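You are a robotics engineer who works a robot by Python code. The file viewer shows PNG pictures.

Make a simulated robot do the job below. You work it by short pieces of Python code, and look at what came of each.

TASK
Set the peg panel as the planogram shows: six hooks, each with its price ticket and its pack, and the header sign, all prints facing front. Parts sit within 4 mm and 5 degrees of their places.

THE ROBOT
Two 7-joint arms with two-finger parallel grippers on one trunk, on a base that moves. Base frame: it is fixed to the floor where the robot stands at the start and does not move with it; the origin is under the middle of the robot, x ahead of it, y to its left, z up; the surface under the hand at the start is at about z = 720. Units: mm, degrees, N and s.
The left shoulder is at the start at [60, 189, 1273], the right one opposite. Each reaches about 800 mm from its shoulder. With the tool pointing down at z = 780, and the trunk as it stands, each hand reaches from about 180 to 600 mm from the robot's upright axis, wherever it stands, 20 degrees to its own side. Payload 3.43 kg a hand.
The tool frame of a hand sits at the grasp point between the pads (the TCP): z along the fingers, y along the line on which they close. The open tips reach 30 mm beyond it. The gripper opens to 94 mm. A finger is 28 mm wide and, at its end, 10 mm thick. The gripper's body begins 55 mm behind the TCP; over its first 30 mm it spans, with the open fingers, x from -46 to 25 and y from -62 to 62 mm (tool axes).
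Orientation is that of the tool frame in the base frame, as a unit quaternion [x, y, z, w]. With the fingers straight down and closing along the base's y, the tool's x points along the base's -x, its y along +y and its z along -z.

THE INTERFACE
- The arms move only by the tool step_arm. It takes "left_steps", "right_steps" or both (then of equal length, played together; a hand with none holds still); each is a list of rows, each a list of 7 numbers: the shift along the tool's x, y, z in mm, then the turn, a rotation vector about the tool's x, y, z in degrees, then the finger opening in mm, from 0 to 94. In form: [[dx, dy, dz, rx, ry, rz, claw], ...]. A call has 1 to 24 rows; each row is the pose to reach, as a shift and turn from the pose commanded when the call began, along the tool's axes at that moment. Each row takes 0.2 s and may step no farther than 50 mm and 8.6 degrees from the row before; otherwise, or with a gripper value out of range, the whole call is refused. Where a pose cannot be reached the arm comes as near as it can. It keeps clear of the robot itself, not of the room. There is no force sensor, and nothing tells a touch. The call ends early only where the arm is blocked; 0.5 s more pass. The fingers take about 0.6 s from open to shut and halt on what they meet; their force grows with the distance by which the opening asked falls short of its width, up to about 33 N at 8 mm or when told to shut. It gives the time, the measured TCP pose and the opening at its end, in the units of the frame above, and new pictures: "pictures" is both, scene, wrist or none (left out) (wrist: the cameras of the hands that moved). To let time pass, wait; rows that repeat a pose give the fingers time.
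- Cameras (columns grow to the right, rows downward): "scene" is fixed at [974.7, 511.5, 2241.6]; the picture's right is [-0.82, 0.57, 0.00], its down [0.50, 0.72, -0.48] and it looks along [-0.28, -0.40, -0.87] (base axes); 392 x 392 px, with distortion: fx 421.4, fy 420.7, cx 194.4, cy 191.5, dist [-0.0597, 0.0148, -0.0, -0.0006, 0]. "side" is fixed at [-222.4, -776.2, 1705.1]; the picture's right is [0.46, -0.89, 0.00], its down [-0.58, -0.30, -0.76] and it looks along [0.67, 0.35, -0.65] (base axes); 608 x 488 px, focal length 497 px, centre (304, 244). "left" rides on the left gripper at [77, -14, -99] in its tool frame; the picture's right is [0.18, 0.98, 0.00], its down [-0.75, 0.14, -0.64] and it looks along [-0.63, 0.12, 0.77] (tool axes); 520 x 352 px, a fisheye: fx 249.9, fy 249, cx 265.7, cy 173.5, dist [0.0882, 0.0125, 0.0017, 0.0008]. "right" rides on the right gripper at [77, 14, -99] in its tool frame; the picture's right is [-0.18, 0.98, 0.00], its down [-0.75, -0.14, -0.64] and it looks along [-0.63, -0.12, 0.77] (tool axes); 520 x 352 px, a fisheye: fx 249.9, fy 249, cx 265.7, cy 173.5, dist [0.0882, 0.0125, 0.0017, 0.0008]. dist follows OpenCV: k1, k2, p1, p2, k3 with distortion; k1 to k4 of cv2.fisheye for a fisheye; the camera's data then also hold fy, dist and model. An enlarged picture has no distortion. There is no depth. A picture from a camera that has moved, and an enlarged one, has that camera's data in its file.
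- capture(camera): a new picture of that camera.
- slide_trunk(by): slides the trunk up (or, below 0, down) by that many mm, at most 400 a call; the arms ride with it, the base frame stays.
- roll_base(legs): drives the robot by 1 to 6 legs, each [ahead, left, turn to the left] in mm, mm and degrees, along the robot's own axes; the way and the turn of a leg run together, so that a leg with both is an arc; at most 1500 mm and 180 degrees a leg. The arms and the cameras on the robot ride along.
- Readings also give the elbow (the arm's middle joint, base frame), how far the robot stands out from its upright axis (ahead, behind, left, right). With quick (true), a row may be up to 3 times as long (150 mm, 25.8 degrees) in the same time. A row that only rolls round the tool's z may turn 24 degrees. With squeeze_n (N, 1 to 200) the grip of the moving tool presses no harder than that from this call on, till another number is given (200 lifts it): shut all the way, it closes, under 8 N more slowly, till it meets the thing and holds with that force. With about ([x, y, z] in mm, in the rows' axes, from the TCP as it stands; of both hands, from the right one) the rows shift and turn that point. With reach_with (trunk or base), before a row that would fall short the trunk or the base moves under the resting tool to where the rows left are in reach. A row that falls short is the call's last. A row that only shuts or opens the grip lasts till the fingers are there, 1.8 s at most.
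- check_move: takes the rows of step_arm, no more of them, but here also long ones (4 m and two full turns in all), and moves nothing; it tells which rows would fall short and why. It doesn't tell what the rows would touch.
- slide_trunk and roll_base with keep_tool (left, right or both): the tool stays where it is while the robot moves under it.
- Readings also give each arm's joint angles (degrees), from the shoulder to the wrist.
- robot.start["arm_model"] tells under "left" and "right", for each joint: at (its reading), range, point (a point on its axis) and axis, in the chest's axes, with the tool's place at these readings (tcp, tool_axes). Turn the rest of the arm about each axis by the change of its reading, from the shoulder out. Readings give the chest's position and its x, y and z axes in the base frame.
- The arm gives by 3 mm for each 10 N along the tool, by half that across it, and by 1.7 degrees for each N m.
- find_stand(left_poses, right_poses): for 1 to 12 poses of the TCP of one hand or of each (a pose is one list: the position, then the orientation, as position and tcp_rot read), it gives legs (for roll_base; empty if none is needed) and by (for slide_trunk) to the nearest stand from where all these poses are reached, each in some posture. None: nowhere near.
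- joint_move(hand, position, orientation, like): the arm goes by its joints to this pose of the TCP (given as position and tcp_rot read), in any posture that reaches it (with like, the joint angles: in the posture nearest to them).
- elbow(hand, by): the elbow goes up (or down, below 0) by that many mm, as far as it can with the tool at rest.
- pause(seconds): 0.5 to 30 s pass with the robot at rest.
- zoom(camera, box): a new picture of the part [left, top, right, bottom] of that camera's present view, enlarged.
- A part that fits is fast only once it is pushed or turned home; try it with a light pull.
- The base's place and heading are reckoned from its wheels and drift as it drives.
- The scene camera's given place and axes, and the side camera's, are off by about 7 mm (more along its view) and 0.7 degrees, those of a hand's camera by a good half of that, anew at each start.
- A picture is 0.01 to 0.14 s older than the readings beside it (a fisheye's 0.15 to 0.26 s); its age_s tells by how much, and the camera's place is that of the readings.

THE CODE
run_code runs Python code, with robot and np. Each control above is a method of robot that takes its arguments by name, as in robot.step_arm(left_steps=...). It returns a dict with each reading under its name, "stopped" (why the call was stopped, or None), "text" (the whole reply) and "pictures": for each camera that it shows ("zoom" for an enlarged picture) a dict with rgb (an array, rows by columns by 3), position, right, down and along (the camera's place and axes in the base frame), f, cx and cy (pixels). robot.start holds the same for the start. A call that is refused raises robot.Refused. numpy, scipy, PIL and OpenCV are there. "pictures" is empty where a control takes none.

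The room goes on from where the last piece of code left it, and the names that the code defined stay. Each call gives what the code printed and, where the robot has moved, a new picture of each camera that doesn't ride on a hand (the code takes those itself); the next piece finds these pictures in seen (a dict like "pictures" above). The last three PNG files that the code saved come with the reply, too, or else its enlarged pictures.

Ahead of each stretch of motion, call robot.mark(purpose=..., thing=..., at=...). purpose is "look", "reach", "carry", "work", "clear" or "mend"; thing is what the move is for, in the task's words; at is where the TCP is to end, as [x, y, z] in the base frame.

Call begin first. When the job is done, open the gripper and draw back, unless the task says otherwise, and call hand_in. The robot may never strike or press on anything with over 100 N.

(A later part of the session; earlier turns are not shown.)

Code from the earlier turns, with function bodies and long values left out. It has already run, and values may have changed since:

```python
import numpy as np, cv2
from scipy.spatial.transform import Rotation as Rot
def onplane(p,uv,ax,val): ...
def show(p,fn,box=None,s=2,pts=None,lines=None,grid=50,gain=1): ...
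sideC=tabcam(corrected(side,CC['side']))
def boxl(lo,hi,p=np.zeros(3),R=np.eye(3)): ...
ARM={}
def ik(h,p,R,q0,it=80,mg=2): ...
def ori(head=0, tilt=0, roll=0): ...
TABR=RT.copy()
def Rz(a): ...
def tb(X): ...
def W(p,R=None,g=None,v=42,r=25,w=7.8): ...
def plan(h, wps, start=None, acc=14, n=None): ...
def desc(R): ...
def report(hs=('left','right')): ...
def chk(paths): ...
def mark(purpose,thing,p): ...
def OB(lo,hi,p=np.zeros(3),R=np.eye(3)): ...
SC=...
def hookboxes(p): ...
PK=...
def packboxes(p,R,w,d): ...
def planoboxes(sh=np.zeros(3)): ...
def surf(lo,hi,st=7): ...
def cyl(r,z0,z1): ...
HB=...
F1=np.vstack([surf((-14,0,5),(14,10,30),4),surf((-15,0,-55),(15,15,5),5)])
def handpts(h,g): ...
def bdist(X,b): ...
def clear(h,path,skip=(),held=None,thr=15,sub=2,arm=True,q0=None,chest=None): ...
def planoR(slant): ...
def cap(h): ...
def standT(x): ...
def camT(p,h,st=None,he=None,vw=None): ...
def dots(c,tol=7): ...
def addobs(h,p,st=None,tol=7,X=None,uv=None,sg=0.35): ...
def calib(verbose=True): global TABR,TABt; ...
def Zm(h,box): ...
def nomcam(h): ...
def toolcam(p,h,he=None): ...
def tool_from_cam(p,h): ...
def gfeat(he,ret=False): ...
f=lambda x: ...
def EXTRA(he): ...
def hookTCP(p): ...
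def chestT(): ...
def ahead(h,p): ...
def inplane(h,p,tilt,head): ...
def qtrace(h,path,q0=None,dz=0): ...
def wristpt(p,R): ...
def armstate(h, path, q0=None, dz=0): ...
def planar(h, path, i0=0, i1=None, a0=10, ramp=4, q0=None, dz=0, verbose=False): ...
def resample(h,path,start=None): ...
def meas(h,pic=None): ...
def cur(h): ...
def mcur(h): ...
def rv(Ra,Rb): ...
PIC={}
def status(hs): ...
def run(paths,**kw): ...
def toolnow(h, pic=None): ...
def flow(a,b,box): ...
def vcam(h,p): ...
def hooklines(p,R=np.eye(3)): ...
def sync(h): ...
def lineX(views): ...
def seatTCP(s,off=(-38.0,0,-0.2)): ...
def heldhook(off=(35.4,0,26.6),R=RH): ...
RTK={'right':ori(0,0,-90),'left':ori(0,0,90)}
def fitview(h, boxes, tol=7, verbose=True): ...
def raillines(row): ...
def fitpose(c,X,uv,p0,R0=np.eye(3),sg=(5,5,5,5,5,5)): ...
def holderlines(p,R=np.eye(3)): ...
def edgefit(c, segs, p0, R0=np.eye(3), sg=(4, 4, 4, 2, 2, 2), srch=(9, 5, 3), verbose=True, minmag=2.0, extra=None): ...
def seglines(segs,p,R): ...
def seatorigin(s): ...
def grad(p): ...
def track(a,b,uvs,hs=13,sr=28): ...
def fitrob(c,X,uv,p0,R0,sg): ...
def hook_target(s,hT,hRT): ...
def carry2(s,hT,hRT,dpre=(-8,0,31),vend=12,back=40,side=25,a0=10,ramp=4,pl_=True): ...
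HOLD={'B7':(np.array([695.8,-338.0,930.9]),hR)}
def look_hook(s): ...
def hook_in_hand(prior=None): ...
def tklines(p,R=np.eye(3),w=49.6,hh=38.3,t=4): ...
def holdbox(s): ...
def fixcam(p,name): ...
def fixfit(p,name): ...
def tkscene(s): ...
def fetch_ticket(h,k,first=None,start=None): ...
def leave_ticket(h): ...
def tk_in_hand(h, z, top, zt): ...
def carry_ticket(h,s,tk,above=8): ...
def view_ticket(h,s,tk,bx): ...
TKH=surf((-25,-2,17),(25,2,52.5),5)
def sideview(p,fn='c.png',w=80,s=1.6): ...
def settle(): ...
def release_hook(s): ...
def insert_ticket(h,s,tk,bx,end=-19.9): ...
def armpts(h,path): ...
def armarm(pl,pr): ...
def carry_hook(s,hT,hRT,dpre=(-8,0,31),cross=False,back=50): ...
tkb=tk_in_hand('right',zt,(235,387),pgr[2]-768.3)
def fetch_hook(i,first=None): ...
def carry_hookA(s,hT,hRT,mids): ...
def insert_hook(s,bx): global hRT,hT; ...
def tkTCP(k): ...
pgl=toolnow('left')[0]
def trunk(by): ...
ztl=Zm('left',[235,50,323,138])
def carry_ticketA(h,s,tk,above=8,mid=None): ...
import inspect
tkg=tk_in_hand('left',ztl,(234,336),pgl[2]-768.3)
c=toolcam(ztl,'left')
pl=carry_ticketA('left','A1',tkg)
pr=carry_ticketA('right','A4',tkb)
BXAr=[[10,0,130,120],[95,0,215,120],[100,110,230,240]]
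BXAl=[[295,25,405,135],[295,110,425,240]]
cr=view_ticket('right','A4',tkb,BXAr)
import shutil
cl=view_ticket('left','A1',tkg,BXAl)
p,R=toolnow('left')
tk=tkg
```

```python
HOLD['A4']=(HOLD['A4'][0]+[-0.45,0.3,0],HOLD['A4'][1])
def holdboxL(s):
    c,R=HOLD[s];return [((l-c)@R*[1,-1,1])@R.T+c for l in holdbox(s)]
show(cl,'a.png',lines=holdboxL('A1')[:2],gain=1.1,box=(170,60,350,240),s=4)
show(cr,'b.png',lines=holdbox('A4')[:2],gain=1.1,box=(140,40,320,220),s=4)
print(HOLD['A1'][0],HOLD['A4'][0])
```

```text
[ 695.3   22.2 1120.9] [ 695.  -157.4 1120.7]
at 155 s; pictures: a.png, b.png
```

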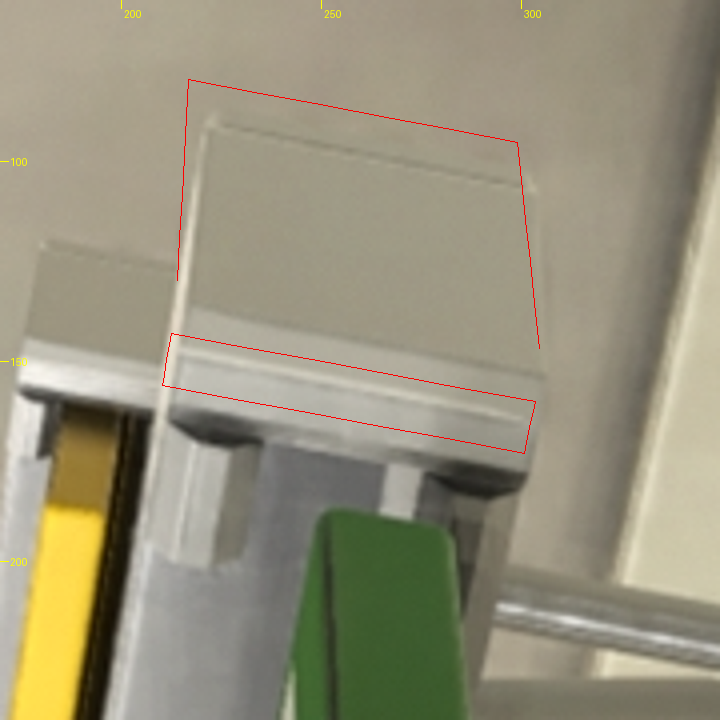

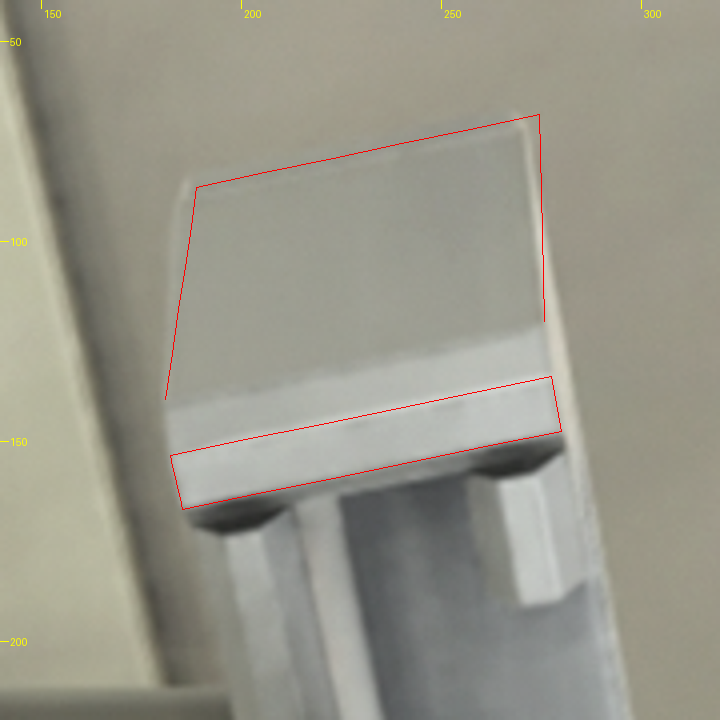

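```python
HOLD['A1']=(HOLD['A1'][0]+[0.3,-0.7,0],HOLD['A1'][1])
J={'left':('A1',tkg,BXAl),'right':('A4',tkb,BXAr)}
def atJ(h,d): s,tk,bx=J[h];return HOLD[s][0]+[0,0,d]-RTK[h]@tk
def errJ(d):
    settle();out={}
    for h,(s,tk,bx) in J.items():
        fitview(h,bx,verbose=False);p,R2=toolnow(h);out[h]=p+R2@tk-HOLD[s][0]-[0,0,d];print(h,'ticket off its line at depth',d,':',out[h])
    return out
for h in J: sync(h)
run({'left':[(atJ('left',d),RTK['left'],0.) for d in (4.3,2)],'right':[(atJ('right',d),RTK['right'],0.) for d in (6,2)]})
e=errJ(2)
```

```text
sync left [ 0.7  1.  -1.5] [0.13, -0.21, -0.15]
sync right [-0.8  2.4  2.2] [0.18, -0.18, -0.2]
["left joints allow a turn about the tool's z of: [70.0, -260.0]", "right joints allow a turn about the tool's z of: [230.0, -110.0]"]
left cmd [ 695.6   20.2 1174.6] | read [ 2.1 -1.8 -0.4] [-0.03, -0.01, 0.33] | cam [ 1.  -1.4  1.2] [0.01, 0.06, 0.28] | grip 2.7 q [4, 46, -11, 107, 0, 38, -94]
right cmd [ 695.  -161.1 1173. ] | read [ 1.9 -2.  -1.2] [0.04, 0.23, 0.17] | cam [ 1.  -2.1 -2.4] [-0.03, 0.35, 0.29] | grip 2.7 q [-28, 47, 5, 81, 0, 48, -62]
t 155.8 chest [ 210.  -199.4 1353.9]
left ticket off its line at depth 2 : [ 0.3 -0.2  1. ]
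right ticket off its line at depth 2 : [-0.2 -0.7 -0.6]
at 156 s; pictures: scene, side, 676_zoom.png, 677_zoom.png, 678_zoom.png
```

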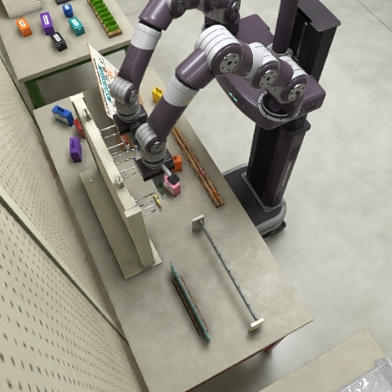

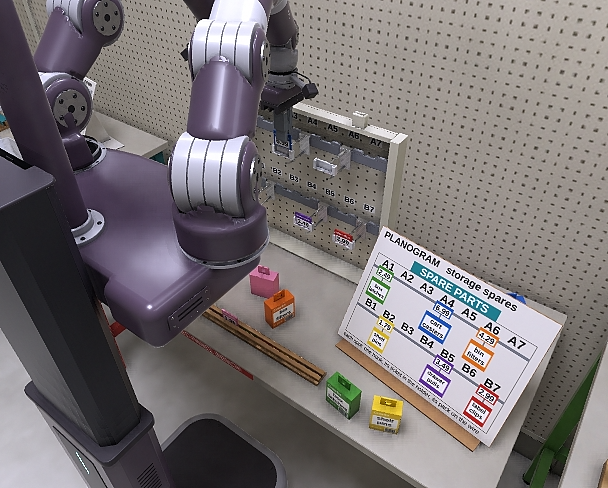

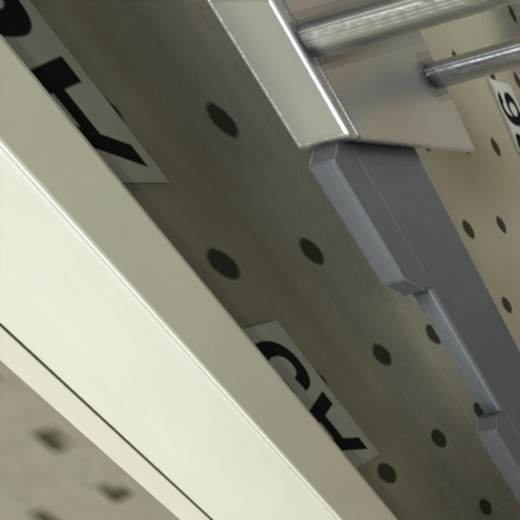

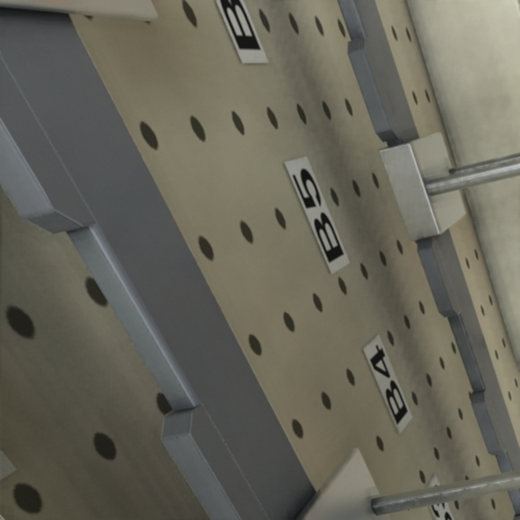

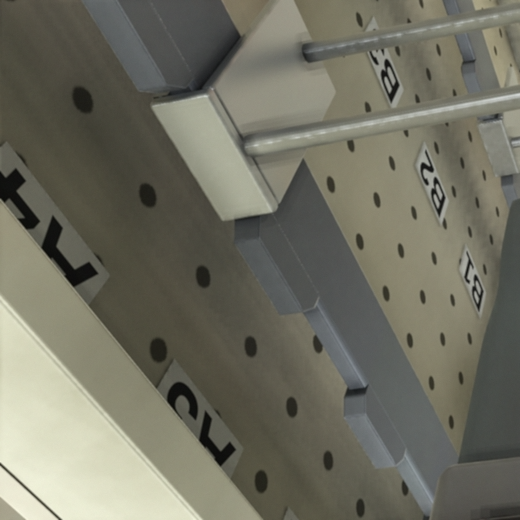

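```python
for h in J: sync(h)
run({h:[(atJ(h,d),RTK[h],0.) for d in (1.2,-1.5,-5)] for h in J})
e=errJ(-5)
zl=Zm('left',[228,52,316,140]);zr=Zm('right',[220,58,308,146])
show(zl,'a.png',box=(120,60,400,460),s=2,gain=1.2);show(zr,'b.png',box=(120,60,400,460),s=2,gain=1.2)
```

```text
sync left [ 0.1 -0.3  1. ] [0.09, -0.18, 0.35]
sync right [-0.2 -0.6 -0.6] [-0.14, 0.08, 0.09]
["left joints allow a turn about the tool's z of: [70.0, -260.0]", "right joints allow a turn about the tool's z of: [230.0, -110.0]"]
left cmd [ 695.6   20.2 1167.6] | read [ 1.1 -1.1 -1.2] [-0.22, 0.46, -0.15] | cam [ 1.5 -1.3 -1.3] [-0.02, 0.37, -0.19] | grip 2.7 q [4, 47, -10, 106, 0, 37, -94]
right cmd [ 695.  -161.1 1166. ] | read [ 2.5 -2.1 -1.2] [0.04, 0.23, 0.17] | cam [ 1.2 -0.3 -1.7] [0.01, 0.24, 0.21] | grip 2.7 q [-28, 47, 5, 81, 0, 47, -62]
t 157.4 chest [ 209.8 -199.5 1353.9]
left ticket off its line at depth -5 : [ 0.4  0.4 -0.7]
right ticket off its line at depth -5 : [ 0.   0.3 -0.2]
at 158 s; pictures: scene, side, a.png, b.png
```

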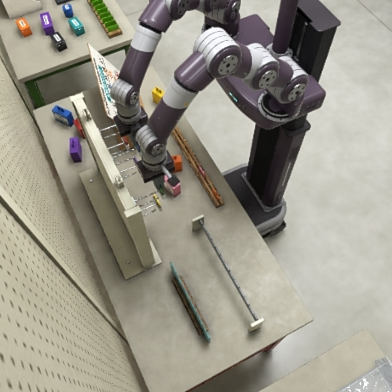

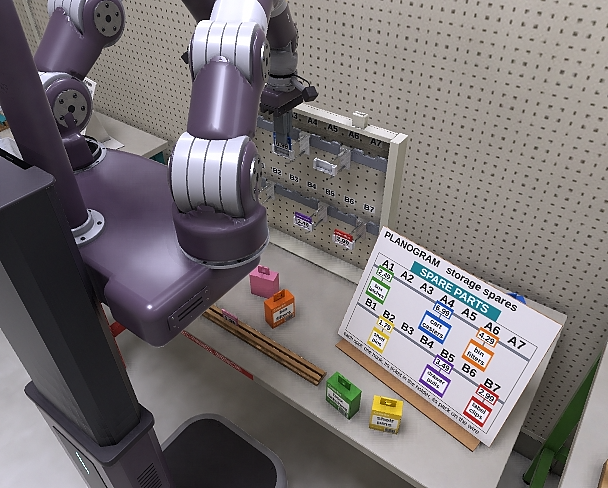

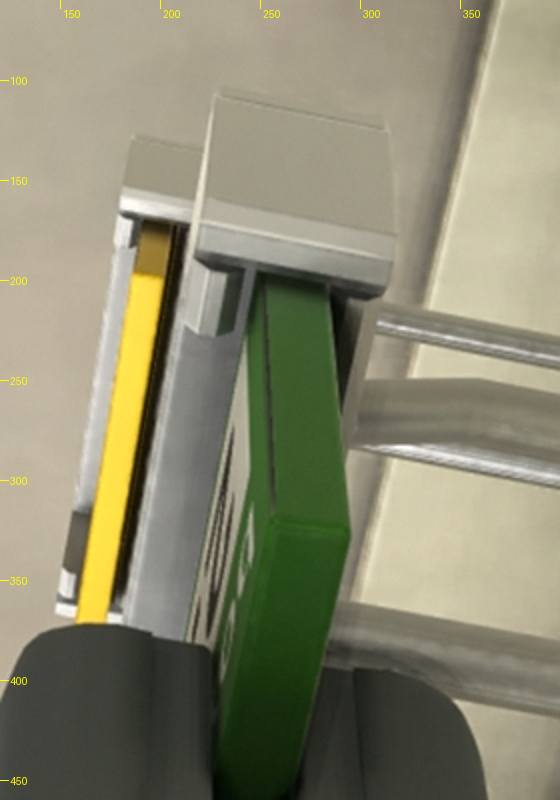

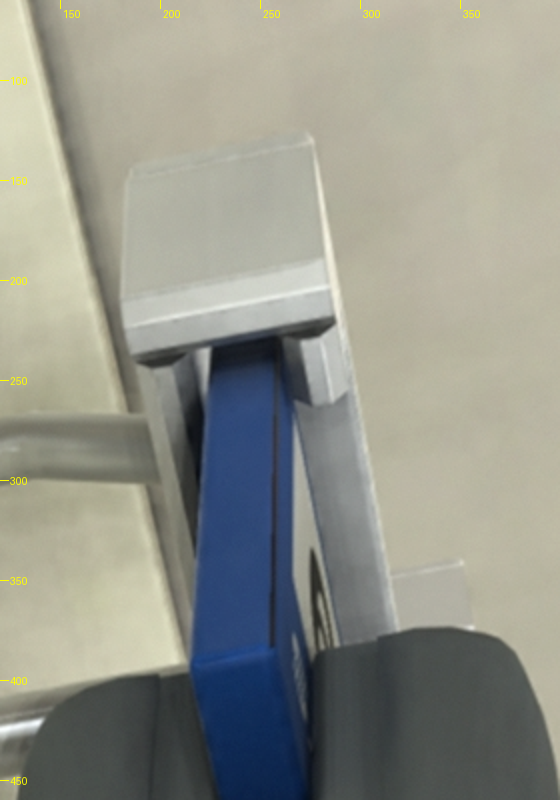

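```python
for h in J: sync(h)
run({'left':plan('left',[W(atJ('left',-19.8),RTK['left'],v=6)],acc=5),'right':plan('right',[W(atJ('right',-19.3),RTK['right'],v=6)],acc=5)})
for h,(s,tk,bx) in J.items():
    fitview(h,bx,verbose=False);p,R2=toolnow(h);print(h,'ticket bottom vs holder top',p+R2@tk-HOLD[s][0]);tkscene(s)
zl=Zm('left',[228,52,316,140]);zr=Zm('right',[220,58,308,146])
show(zl,'a.png',box=(120,60,400,460),s=2,gain=1.2);show(zr,'b.png',box=(120,60,400,460),s=2,gain=1.2)
print(PK)
```

```text
sync left [ 0.5  0.4 -0.7] [-0.02, 0.12, -0.13]
sync right [ 0.1  0.5 -0.2] [-0.16, 0.06, 0.08]
["left joints allow a turn about the tool's z of: [70.0, -260.0]", "right joints allow a turn about the tool's z of: [230.0, -110.0]"]
left cmd [ 695.6   20.2 1152.8] | read [ 2.5 -2.5 -0.1] [-0.11, 0.06, -0.15] | cam [ 1.2 -3.5  0.2] [-0.09, 0.13, -0.21] | grip 2.7 q [4, 48, -9, 106, 0, 35, -94]
right cmd [ 695.  -161.1 1151.7] | read [ 2.9 -1.2 -1.8] [0.3, 0.01, 0.17] | cam [ 1.8 -1.4 -1.6] [0.43, 0.1, 0.24] | grip 2.7 q [-28, 48, 6, 81, 0, 45, -63]
t 159.1 chest [ 210.1 -199.2 1353.9]
left ticket bottom vs holder top [  0.   -1.1 -19.4]
right ticket bottom vs holder top [  0.6   0.3 -19.1]
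{'green': ((423.1, -518.7), 69, 33.3, -9.3), 'yellow': ((436.4, -615.6), 60, 32.5, 22.2), 'orange': ((539.8, -254.8), 69.5, 33.5, 72.5), 'pink': ((588.6, -166.1), 69.3, 33, 193.7), 'blue': ((869.8, -713.1), 87, 34, -145), 'purple': ((878.4, -513.4), 77.5, 33.5, 161), 'red': ((821, -614), 54, 33, 4)}
at 159 s; pictures: scene, side, a.png, b.png
```

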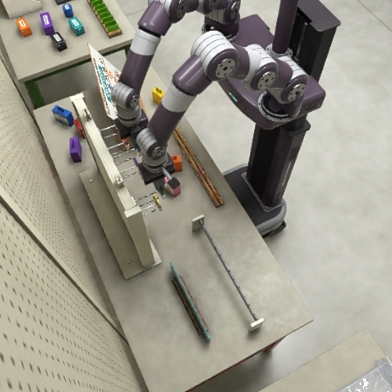

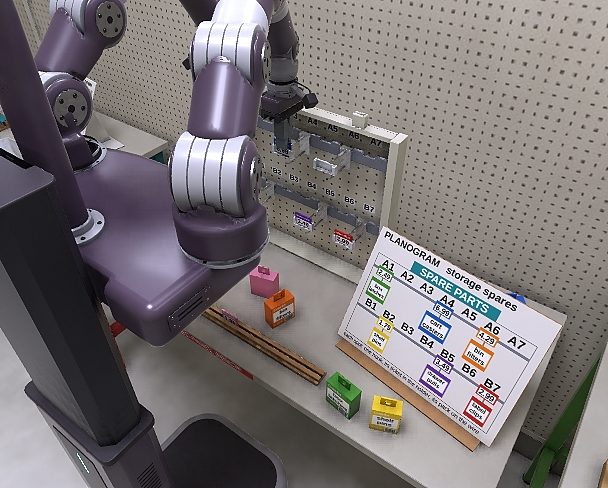

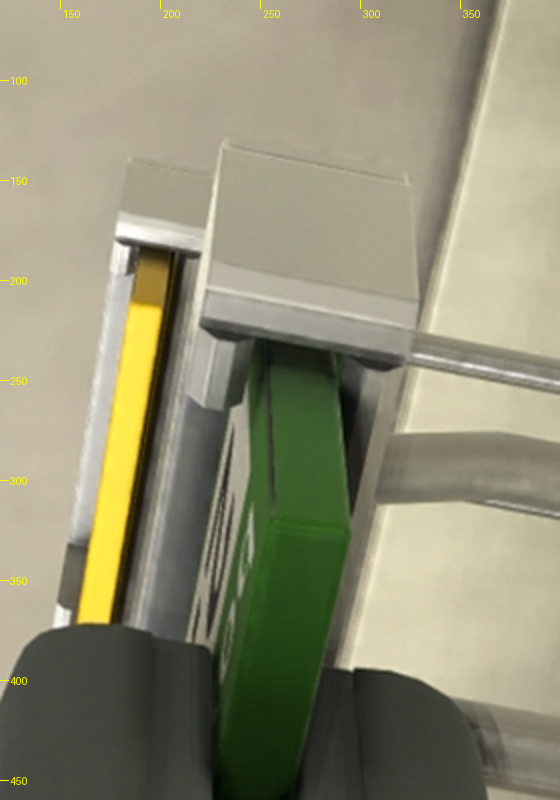

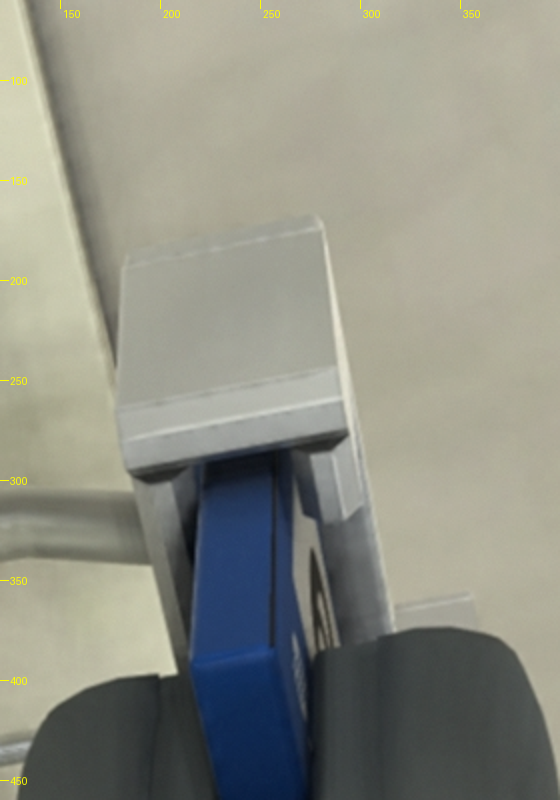

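```python
print({k:[(np.round(b[0]).tolist(),np.round(b[2]).tolist()) for b in v] for k,v in SC.items() if k in('strip','plano','hkA6','rack','sign','signstand','clips')})
for h in HB: print(h,{k:(np.round(X.min(0)).tolist(),np.round(X.max(0)).tolist()) for k,X in HB[h].items()})
print(F1.min(0),F1.max(0))
def pkgrasp(k,t,a,b,roll=0):
    (u,v),w,d,hd=PK[k];R=ori(hd,t,roll);return np.array([u,v,797.])+Rz(hd)@[-a,0,-b],R
def pkhang(s,t,a,b,tab=735,roll=0,dz=-48.5):
    o=seatorigin(s);return np.array([tab-a,o[1],o[2]+dz-13-b]),ori(0,t,roll)
for h,t,a,b,roll in [('right',52,25,39,0),('right',48,25,39,0),('left',52,25,39,0),('left',75,15,35,180)]:
    p,R=pkgrasp('orange',t,a,b,roll);print(h,t,a,b,roll);clear(h,[(p,R,90)],skip=('pk_orange',),arm=False,thr=20)
    p,R=pkhang('A6',t,a,b,730,roll);clear(h,[(p,R,70)],arm=False,thr=20)
for k,s in (('green','A1'),('yellow','B2')):
  for t,a,b in [(70,15,40),(80,15,40),(60,20,40)]:
    p,R=pkgrasp(k,t,a,b);print(k,t,a,b);clear('right',[(p,R,90)],skip=('pk_'+k,),arm=False,thr=20)
    p,R=pkhang(s,t,a,b,740);clear('right',[(p,R,70)],arm=False,thr=20)
```

```text
{'clips': [([808.0, -18.0, 1186.0], [11.0, 18.0, 16.0]), ([808.0, -296.0, 1186.0], [11.0, 18.0, 16.0])], 'rack': [([570.0, 42.0, 770.0], [22.0, 6.0, 46.0]), ([570.0, 466.0, 770.0], [22.0, 6.0, 46.0]), ([569.0, 254.0, 799.0], [3.0, 205.0, 16.0])], 'sign': [([740.0, 292.0, 769.0], [3.0, 150.0, 38.0])], 'signstand': [([740.0, 292.0, 738.0], [20.0, 102.0, 14.0])], 'strip': [([448.0, -228.0, 733.0], [19.0, 220.0, 10.0])], 'plano': [([618.0, -623.0, 860.0], [2.0, 210.0, 150.0]), ([598.0, -618.0, 726.0], [80.0, 191.0, 2.0])], 'hkA6': [([783.0, -277.0, 1090.0], [2.0, 15.0, 26.0]), ([788.0, -277.0, 1105.0], [6.0, 15.0, 11.0]), ([742.0, -277.0, 1112.0], [40.0, 2.0, 2.0]), ([743.0, -277.0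, 1069.0], [38.0, 2.0, 5.0]), ([696.0, -277.0, 1110.0], [6.0, 28.0, 12.0])]}
left {'body': ([-46.0, -48.0, -108.0], [25.0, 48.0, -55.0]), 'wrist': ([-41.0, -41.0, -245.0], [41.0, 41.0, -105.0]), 'cam': ([35.0, -30.0, -135.0], [106.0, 2.0, -88.0])}
right {'body': ([-46.0, -48.0, -108.0], [25.0, 48.0, -55.0]), 'wrist': ([-41.0, -41.0, -245.0], [41.0, 41.0, -105.0]), 'cam': ([35.0, -2.0, -135.0], [106.0, 30.0, -88.0])}
[-15.   0. -55.] [15. 15. 30.]
right 52 25 39 0
right clear: {('cam', 'table'): (5.1, 0), ('cam', 'strip'): (-6.1, 0), ('fing', 'table'): (5.0, 0), ('fing', 'strip'): (6.2, 0)} | ik err 0 q [-28.0, 48.0, 6.0, 81.0, 0.0, 45.0, -63.0]
right clear: {('body', 'hkA6'): (10.8, 0)} | ik err 0 q [-28.0, 48.0, 6.0, 81.0, 0.0, 45.0, -63.0]
right 48 25 39 0
right clear: {('cam', 'table'): (14.6, 0), ('cam', 'strip'): (-4.3, 0), ('fing', 'table'): (4.0, 0), ('fing', 'strip'): (6.2, 0)} | ik err 0 q [-28.0, 48.0, 6.0, 81.0, 0.0, 45.0, -63.0]
right clear: {('body', 'hkA6'): (6.2, 0)} | ik err 0 q [-28.0, 48.0, 6.0, 81.0, 0.0, 45.0, -63.0]
left 52 25 39 0
left clear: {('cam', 'table'): (5.1, 0), ('cam', 'strip'): (16.2, 0), ('fing', 'table'): (5.0, 0), ('fing', 'strip'): (6.2, 0)} | ik err 0 q [4.0, 48.0, -9.0, 106.0, 0.0, 35.0, -94.0]
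left clear: {('body', 'hkA6'): (10.8, 0)} | ik err 0 q [4.0, 48.0, -9.0, 106.0, 0.0, 35.0, -94.0]
left 75 15 35 180
left clear: {('body', 'table'): (8.3, 0), ('body', 'strip'): (10.2, 0), ('wrist', 'strip'): (18.7, 0), ('wrist', 'pk_green'): (-2.6, 0), ('fing', 'table'): (17.2, 0), ('fing', 'strip'): (10.0, 0)} | ik err 0 q [4.0, 48.0, -9.0, 106.0, 0.0, 35.0, -94.0]
left clear: {} | ik err 0 q [4.0, 48.0, -9.0, 106.0, 0.0, 35.0, -94.0]
green 70 15 40
right clear: {('fing', 'table'): (10.1, 0), ('fing', 'strip'): (14.5, 0), ('fing', 'pk_yellow'): (8.5, 0)} | ik err 0 q [-28.0, 48.0, 6.0, 81.0, 0.0, 45.0, -63.0]
right clear: {('body', 'hkA1'): (15.8, 0)} | ik err 0 q [-28.0, 48.0, 6.0, 81.0, 0.0, 45.0, -63.0]
green 80 15 40
right clear: {('fing', 'table'): (14.5, 0), ('fing', 'strip'): (13.6, 0), ('fing', 'pk_yellow'): (9.0, 0)} | ik err 0 q [-28.0, 48.0, 6.0, 81.0, 0.0, 45.0, -63.0]
right clear: {} | ik err 0 q [-28.0, 48.0, 6.0, 81.0, 0.0, 45.0, -63.0]
green 60 20 40
right clear: {('fing', 'table'): (6.4, 0), ('fing', 'strip'): (16.7, 0), ('fing', 'pk_yellow'): (11.1, 0)} | ik err 0 q [-28.0, 48.0, 6.0, 81.0, 0.0, 45.0, -63.0]
right clear: {('body', 'hkA1'): (12.1, 0), ('body', 'tkA1'): (16.0, 0)} | ik err 0 q [-28.0, 48.0, 6.0, 81.0, 0.0, 45.0, -63.0]
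yellow 70 15 40
right clear: {('fing', 'table'): (10.1, 0), ('fing', 'pk_green'): (2.7, 0)} | ik err 0 q [-28.0, 48.0, 6.0, 81.0, 0.0, 45.0, -63.0]
right clear: {('body', 'hkB2'): (15.8, 0)} | ik err 0 q [-28.0, 48.0, 6.0, 81.0, 0.0, 45.0, -63.0]
yellow 80 15 40
right clear: {('body', 'table'): (18.4, 0), ('fing', 'table'): (14.5, 0), ('fing', 'pk_green'): (3.2, 0)} | ik err 0 q [-28.0, 48.0, 6.0, 81.0, 0.0, 45.0, -63.0]
right clear: {('cam', 'table'): (11.9, 0)} | ik err 0 q [-28.0, 48.0, 6.0, 81.0, 0.0, 45.0, -63.0]
yellow 60 20 40
right clear: {('fing', 'table'): (6.4, 0), ('fing', 'pk_green'): (5.3, 0)} | ik err 0 q [-28.0, 48.0, 6.0, 81.0, 0.0, 45.0, -63.0]
right clear: {('body', 'hkB2'): (12.1, 0), ('body', 'tkB2'): (16.0, 0)} | ik err 0 q [-28.0, 48.0, 6.0, 81.0, 0.0, 45.0, -63.0]
at 159 s; pictures: none, as the robot has not moved
```

```python
def iks(h,p,R,chest=None,n=40,seed=0):
    cp,cR=chestT()
    if chest is not None: cp=np.array([chest[0],chest[1],chest[3]]);cR=Rz(chest[2])
    rg=np.random.default_rng(seed);lo,hi=ARM[h]['rng'].T;out=[]
    for i in range(n):
        q,e=ik(h,cR.T@(p-cp),cR.T@R,lo+(hi-lo)*rg.uniform(.15,.85,7),it=60)
        if e<1 and not any(np.abs(q[[0,4,6]]-o[[0,4,6]]).max()<40 for o in out): out.append(q)
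    return [np.round(q).astype(int).tolist() for q in out]
for k,s in (('green','A1'),('yellow','B2')):
  for t in (60,70):
    p,R=pkgrasp(k,t,15,40);print(k,t,iks('right',p,R));print('   up',iks('right',p+[-10,0,70],R))
    p,R=pkhang(s,t,15,40,740);print('   hang',iks('right',p,R),iks('right',p-[55,0,0],R))
p,R=pkgrasp('green',65,15,40)
print(robot.find_stand(right_poses=[list(tb(p))+list(Rot.from_matrix(TABR@R).as_quat())]))
```

```text
green 60 [[108, 114, 49, 36, -88, -59, -22], [-72, 149, 18, 65, 61, -78, 52]]
   up [[113, 95, 56, 57, -87, -58, -32], [-67, 148, 3, 97, 57, -91, 64]]
   hang [[-56, 84, 13, 48, 81, -47, -42], [-56, 81, 21, 41, -97, 46, 136]] [[-61, 73, 30, 46, 82, -50, -36], [-61, 74, 28, 48, -98, 50, 145]]
green 70 [[116, 151, -24, 75, -98, -65, -24], [-64, 149, 38, 29, 65, -84, 35]]
   up [[120, 112, 29, 69, -98, -62, -32], [-59, 134, 43, 57, 62, -95, 49]]
   hang [[-57, 94, 1, 52, 73, -56, -33], [-57, 86, 40, 6, -97, 53, 129]] [[-63, 101, -21, 76, 73, -61, -25]]
yellow 60 [[91, 133, -4, 41, -118, -65, 10]]
   up [[93, 105, 17, 59, -115, -60, -1]]
   hang [] []
yellow 70 []
   up [[96, 114, 16, 45, -120, -73, 5]]
   hang [] []
{'stopped': None, 'text': 'legs: []\nby: -100.0', 'legs': [], 'by': -100.0, 'pictures': {}}
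at 159 s; pictures: scene, side
```

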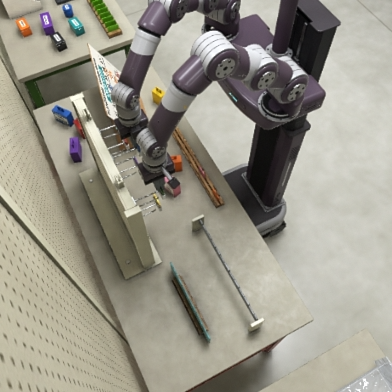

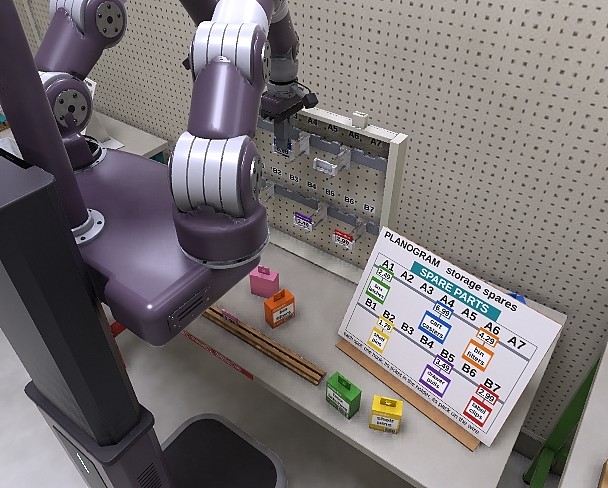

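```python
prel,stl,fl=leave_ticket('left');prer,str_,fr=leave_ticket('right')
gT=tkTCP('orange');RL=RTK['left']
pl=prel+plan('left',fl+[W([600,0,1180],RL,24,r=45),W(gT+[15,0,125],RL,24,r=45),W(gT+[0,0,22],RL,24,v=25)],start=stl)
TG=(65,18,40)
pg,Rg=pkgrasp('green',*TG)
pre=pg+Rz(PK['green'][3])@[-14,0,52]
pr=prer+plan('right',fr+[W([610,-210,1170],ori(0,0,-65),30,r=45),W([505,-400,960],ori(-10,12,-10),60,r=50),W([455,-500,870],ori(-15,42,0),80,r=40),W(pre,Rg,86,v=30)],start=str_)
print(len(pl),len(pr))
pr2=resample('right',planar('right',pr,i0=4,verbose=True))
print(len(pr2));qtrace('right',pr2)
clear('left',pl[3:]);clear('right',pr2[3:]);armarm(pl,pr2);chk({'left':pl,'right':pr2})
```

```text
19 24
a [ 45.  46.  48.  46.  42.  36.  30.  22.  13.   4.  -5. -14. -22. -30. -39. -50. -64. -74. -80. -79. -59. -22.   2.   9.] b [-0. -0. -0. -0. -0. -0. -0. -0. -1. -1. -1. -2. -2. -2. -2. -1.  1.  7. 17. 32. 51. 58. 58. 57.]
29
   0 [ 695. -161. 1152.] [-28.  48.   6.  81.  -0.  45. -62.] 0.0
   1 [ 695. -161. 1161.] [-28.  47.   5.  81.  -0.  46. -62.] 0.0
   2 [ 694. -161. 1177.] [-28.  46.   5.  81.  -0.  48. -62.] 0.0
   3 [ 684. -168. 1182.] [-28.  43.   6.  85.  -0.  46. -59.] 0.0
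   4 [ 660. -181. 1178.] [-28.  38.   8.  92.  -0.  42. -52.] 0.0
   5 [ 634. -197. 1173.] [-28.  33.  11.  99.  -0.  36. -44.] 0.0
   6 [ 612. -214. 1162.] [-27.  30.  13. 105.  -0.  30. -37.] 0.0
   7 [ 596. -235. 1142.] [-25.  28.  17. 110.  -1.  23. -31.] 0.0
   8 [ 584. -257. 1118.] [-23.  28.  20. 114.  -1.  14. -25.] 0.0
   9 [ 571. -280. 1093.] [-20.  29.  24. 117.  -2.   5. -20.] 0.0
   10 [ 559. -302. 1068.] [-17.  30.  29. 118.   2.  -4. -19.] 0.0
   11 [ 547. -325. 1043.] [-13.  33.  33. 118.   2. -12. -15.] 0.0
   12 [ 534. -347. 1018.] [-10.  36.  37. 117.   3. -20. -12.] 0.0
   13 [ 522. -370.  994.] [ -6.  40.  41. 116.   4. -27.  -8.] 0.0
   14 [ 510. -392.  969.] [ -1.  45.  45. 113.   3. -35.  -6.] 0.0
   15 [ 498. -415.  947.] [  5.  50.  50. 110.   2. -46.  -5.] 0.0
   16 [ 486. -438.  925.] [ 14.  56.  55. 104.  -1. -58.  -8.] 0.0
   17 [ 474. -462.  904.] [ 26.  63.  59.  97.  -7. -69. -13.] 0.0
   18 [ 462. -484.  883.] [ 40.  71.  61.  89. -15. -76. -19.] 0.0
   19 [ 446. -500.  863.] [ 49.  79.  62.  80. -18. -83. -24.] 0.0
   20 [ 436. -503.  853.] [ 49.  84.  63.  75. -16. -87. -24.] 0.0
   21 [ 427. -506.  843.] [ 50.  90.  63.  70. -13. -91. -24.] 0.0
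   22 [ 417. -508.  834.] [ 47.  95.  62.  66.  -8. -95. -21.] 0.0
   23 [ 408. -510.  824.] [ 38. 100.  61.  61.   2. -98. -15.] 0.0
   24 [ 396. -513.  813.] [  33.  107.   59.   55.   10. -100.  -10.] 0.0
   25 [ 395. -513.  812.] [ 85. 107.  53.  61. -39. -89. -43.] 13.8
   26 [ 394. -513.  811.] [ 85. 108.  46.  67. -44. -86. -43.] 29.6
   27 [ 393. -513.  810.] [ 85. 110.  38.  73. -49. -81. -42.] 44.2
   28 [ 392. -514.  809.] [ 85. 111.  31.  77. -56. -76. -40.] 57.1
left clear: {('fing', 'tk_orange'): (13.6, 15)} | ik err 0.0 q [-12.0, 92.0, 18.0, 102.0, -0.0, -32.0, -78.0]
right clear: {('fing', 'tkA4'): (13.1, 1), ('fing', 'pk_green'): (-9.9, 21)} | ik err 159.1 q [17.0, 91.0, 93.0, 5.0, -160.0, 43.0, 160.0]
arm to arm (axes) [181, 181, 181, 185, 192, 200, 211, 225, 241, 258, 274, 281, 285, 296, 315, 343, 375, 397, 416, 417, 410, 402, 395, 388, 385, 399, 414, 431, 453]
check: 29 rows; right hand would fall short: row 22, 23, 24 (row 22: the arm can't take that pose from this posture; short by 3.0 mm and 17.0 degrees; another posture of the arm reaches the last pose; with reach_with the robot looks for a place from which the rows are in reach)
at 159 s; pictures: scene, side
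```

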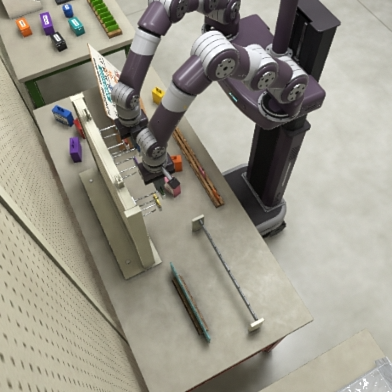

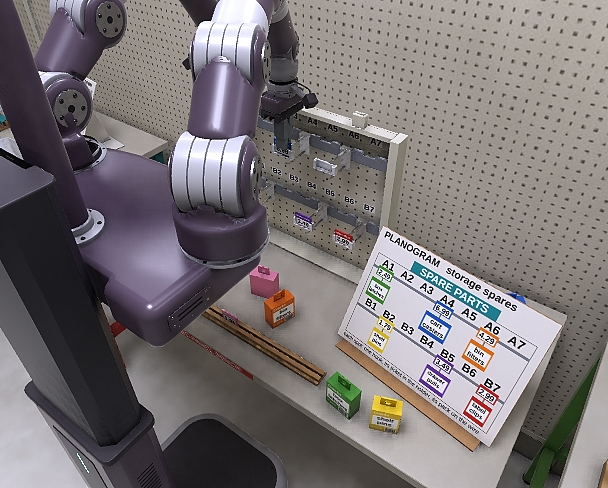

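```python
pr=prer+plan('right',fr+[W([610,-210,1170],ori(0,0,-65),30,r=45),W([505,-410,960],ori(-5,8,-12),60,r=50),W([440,-505,872],ori(-12,45,0),82,r=30),W(pre,Rg,86,v=30)],start=str_)
pr2=resample('right',planar('right',pr[:17],i0=4)+pr[17:])
print(len(pr2));qtrace('right',pr2)
clear('right',pr2[3:],q0=np.array([-28.,43,6,85,0,46,-59]));armarm(pl,pr2);chk({'left':pl,'right':pr2})
pg2=plan('right',[W(pg,Rg,86,v=14)],start=pr2[-1]);qq=qtrace('right',pr2[-1:]+pg2,q0=np.array([113.,95,56,57,-87,-58,-32]))
```

```text
24
   0 [ 695. -161. 1152.] [-28.  48.   6.  81.  -0.  45. -62.] 0.0
   1 [ 695. -161. 1160.] [-28.  47.   5.  81.  -0.  46. -62.] 0.0
   2 [ 694. -161. 1177.] [-28.  46.   5.  81.  -0.  48. -62.] 0.0
   3 [ 685. -167. 1182.] [-28.  43.   5.  85.  -0.  47. -59.] 0.0
   4 [ 662. -180. 1178.] [-28.  39.   8.  91.  -0.  42. -52.] 0.0
   5 [ 636. -195. 1174.] [-28.  34.  10.  99.  -0.  37. -45.] 0.0
   6 [ 613. -213. 1163.] [-27.  30.  13. 105.  -0.  31. -38.] 0.0
   7 [ 596. -237. 1142.] [-25.  29.  17. 110.  -1.  23. -32.] 0.0
   8 [ 582. -263. 1114.] [-22.  29.  21. 114.  -1.  14. -27.] 0.0
   9 [ 568. -289. 1087.] [-18.  30.  24. 117.  -1.   5. -22.] 0.0
   10 [ 555. -316. 1059.] [-14.  32.  30. 117.   2.  -3. -22.] 0.0
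   11 [ 541. -342. 1032.] [-10.  35.  34. 117.   1. -12. -18.] 0.0
   12 [ 527. -368. 1004.] [ -5.  39.  38. 116.   1. -19. -16.] 0.0
   13 [ 513. -394.  977.] [  1.  43.  42. 114.   0. -27. -14.] 0.0
   14 [ 500. -416.  955.] [  7.  48.  46. 111.  -1. -36. -13.] 0.0
   15 [ 488. -435.  937.] [ 14.  52.  51. 108.  -3. -48. -14.] 0.0
   16 [ 476. -452.  921.] [ 23.  57.  55. 104.  -8. -60. -17.] 0.0
   17 [ 464. -470.  905.] [ 36.  64.  59.  97. -15. -69. -22.] 0.0
   18 [ 452. -488.  888.] [ 52.  71.  60.  90. -26. -73. -29.] 0.0
   19 [ 439. -502.  870.] [ 71.  78.  59.  82. -40. -72. -36.] 0.0
   20 [ 422. -508.  848.] [ 92.  88.  55.  73. -60. -65. -41.] 0.0
   21 [ 405. -511.  827.] [110.  98.  49.  65. -80. -59. -38.] 0.0
   22 [ 395. -513.  814.] [118. 105.  43.  61. -93. -58. -32.] 0.0
   23 [ 392. -514.  809.] [121. 108.  41.  59. -97. -58. -30.] 0.0
right clear: {('fing', 'tkA4'): (12.7, 1), ('fing', 'pk_green'): (4.4, 18)} | ik err 0.0 q [121.0, 101.0, 63.0, 35.0, -102.0, -60.0, -21.0]
arm to arm (axes) [181, 181, 181, 184, 191, 199, 210, 227, 247, 267, 285, 295, 306, 327, 352, 377, 395, 413, 430, 446, 455, 462, 466, 467]
check: 24 rows; every row is in reach
   0 [ 392. -514.  809.] [121. 105.  49.  51. -99. -59. -27.] 0.0
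   1 [ 394. -514.  801.] [120. 107.  48.  49. -99. -59. -26.] 0.0
   2 [ 397. -514.  789.] [118. 111.  46.  46. -98. -60. -25.] 0.0
   3 [ 400. -515.  776.] [117. 114.  43.  43. -97. -61. -23.] 0.0
   4 [ 404. -515.  764.] [115. 119.  40.  40. -96. -62. -21.] 0.0
   5 [ 405. -516.  757.] [114. 121.  39.  38. -96. -62. -20.] 0.0
at 159 s; pictures: scene, side
```

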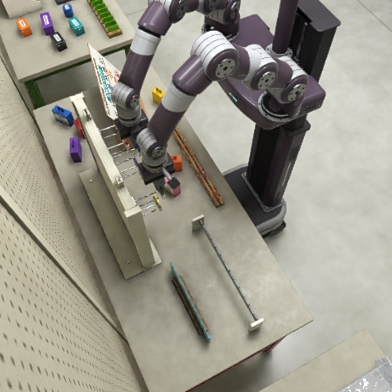

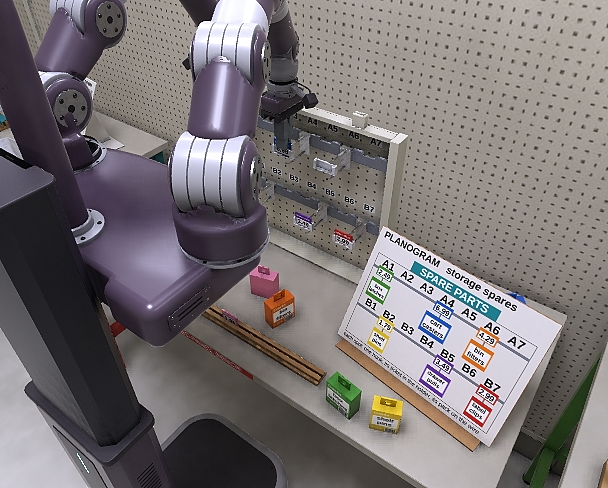

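```python
pre=pg+Rz(PK['green'][3])@[-12,0,64]
pr=prer+plan('right',fr+[W([610,-210,1170],ori(0,0,-65),30,r=45),W([505,-415,965],ori(-5,8,-12),60,r=50),W([438,-516,882],ori(-12,45,0),84,r=30),W(pre,Rg,86,v=30)],start=str_)
pr2=resample('right',planar('right',pr[:17],i0=4)+pr[17:])
print(len(pr2))
clear('right',pr2[3:],q0=np.array([-28.,43,6,85,0,46,-59]));r=chk({'left':pl,'right':pr2})
if 'every row' in r['text'] and len(pr2)<=24:
    mark('clear','green and blue price tickets, set in their holders',pr2[2][0])
    run({'left':pl[:1],'right':pr2[:1]})
    mark('reach','orange price ticket (left hand) and green pack (right hand)',pl[-1][0])
    run({'left':pl[1:],'right':pr2[1:]});settle()
    PIC['left']=cap('left');PIC['right']=cap('right')
    (u,v),w,d,hd=PK['green']
    show(camT(PIC['left'],'left'),'a.png',lines=boxl((446.6,-49.7-24.7,733.3),(450.2,-49.7+24.7,768.3),np.zeros(3),np.eye(3)),s=2,gain=1.2)
    show(camT(PIC['right'],'right'),'b.png',lines=boxl((-d/2,-w/2,-73.5),(d/2,w/2,0),np.array([u,v,797]),Rz(hd)),s=2,gain=1.2)
```

```text
24
right clear: {('fing', 'tkA4'): (12.7, 1), ('fing', 'pk_green'): (8.3, 19.5)} | ik err 0.1 q [120.0, 102.0, 50.0, 54.0, -97.0, -59.0, -29.0]
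check: 24 rows; every row is in reach
["left joints allow a turn about the tool's z of: [70.0, -260.0]", "right joints allow a turn about the tool's z of: [230.0, -110.0]"]
left cmd [ 695.6   20.2 1152.8] | read [ 1.  -2.3 -0.4] [-0.12, 0.22, -0.15] | cam [ 0.6 -3.1  0.6] [-0.08, 0.18, -0.23] | grip 19.7 q [4, 48, -9, 106, 0, 35, -94]
right cmd [ 695.  -161.1 1151.7] | read [ 2.1 -1.7 -0.4] [0.29, 0.17, 0.17] | cam [ 3.  -1.9 -1.5] [0.38, 0.17, 0.24] | grip 20.0 q [-28, 48, 6, 81, 0, 45, -63]
t 159.9 chest [ 209.8 -199.4 1353.9]
["left joints allow a turn about the tool's z of: [100.0, -240.0]", "right joints allow a turn about the tool's z of: [210.0, -160.0]"]
left cmd [448.4 -49.7 808.3] | read [-0.7 -1.9  2.4] [-0.12, 0.22, -0.15] | cam [-1.2 -3.3  2.9] [-0.03, 0.19, -0.12] | grip 23.9 q [-12, 55, 83, 54, -1, -12, -77]
right cmd [ 393.5 -513.9  821. ] | read [ 1.8 -0.2 -2.8] [0.37, 0.28, -0.13] | cam [ 2.6 -0.2 -3.1] [0.31, 0.33, -0.05] | grip 86.1 q [119, 92, 67, 44, -98, -59, -25]
t 167.2 chest [ 207.2 -201.  1337.9]
at 168 s; pictures: scene, side, a.png, b.png
```

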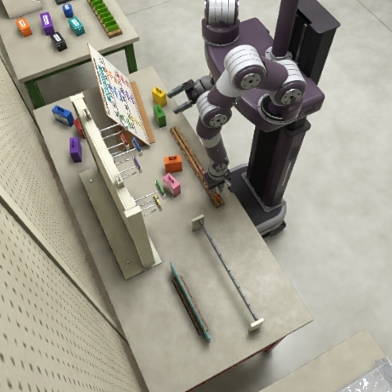

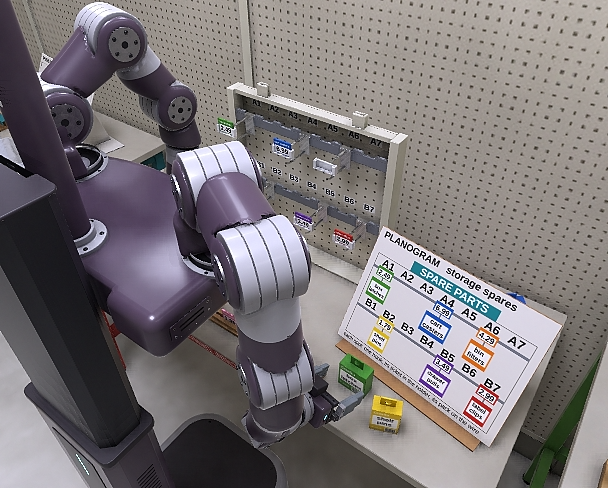

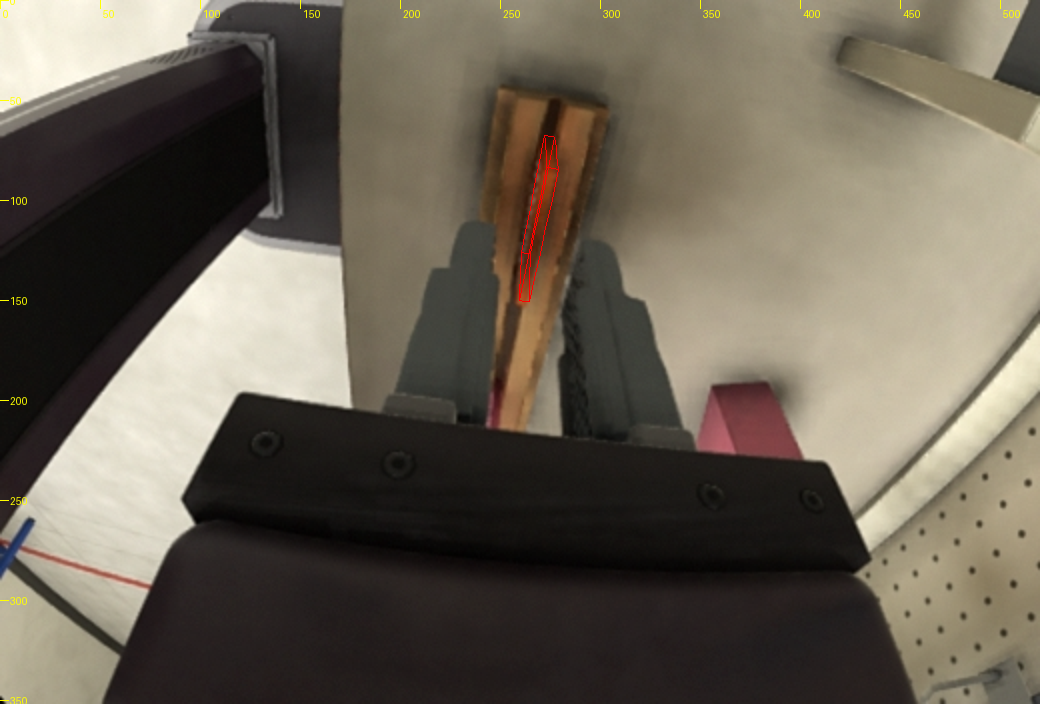

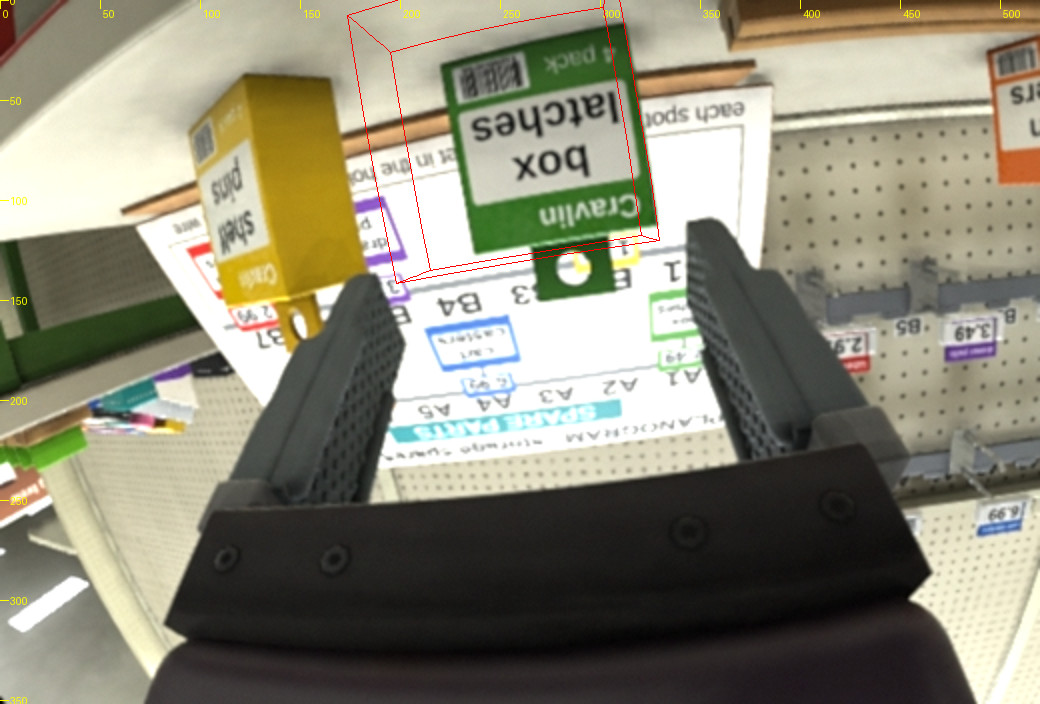

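```python
fitview('right',[[385,60,505,180],[400,150,519,270]])
zg=Zm('right',[195,0,355,160]);cg=vcam('right',zg)
show(cg,'a.png',s=2,gain=1.3)
zs=Zm('side',[300,320,440,460]);show(zs,'b.png',s=2)
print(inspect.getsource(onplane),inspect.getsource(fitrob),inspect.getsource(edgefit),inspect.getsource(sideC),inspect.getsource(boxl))
```

```text
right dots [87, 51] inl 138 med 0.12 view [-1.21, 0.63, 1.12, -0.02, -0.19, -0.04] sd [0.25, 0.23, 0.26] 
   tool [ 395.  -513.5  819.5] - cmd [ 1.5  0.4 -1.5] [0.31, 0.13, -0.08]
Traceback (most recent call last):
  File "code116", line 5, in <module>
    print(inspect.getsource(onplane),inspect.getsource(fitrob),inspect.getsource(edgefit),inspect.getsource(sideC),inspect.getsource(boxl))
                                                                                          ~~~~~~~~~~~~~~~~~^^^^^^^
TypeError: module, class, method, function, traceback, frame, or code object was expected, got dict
at 168 s; pictures: a.png, b.png
```

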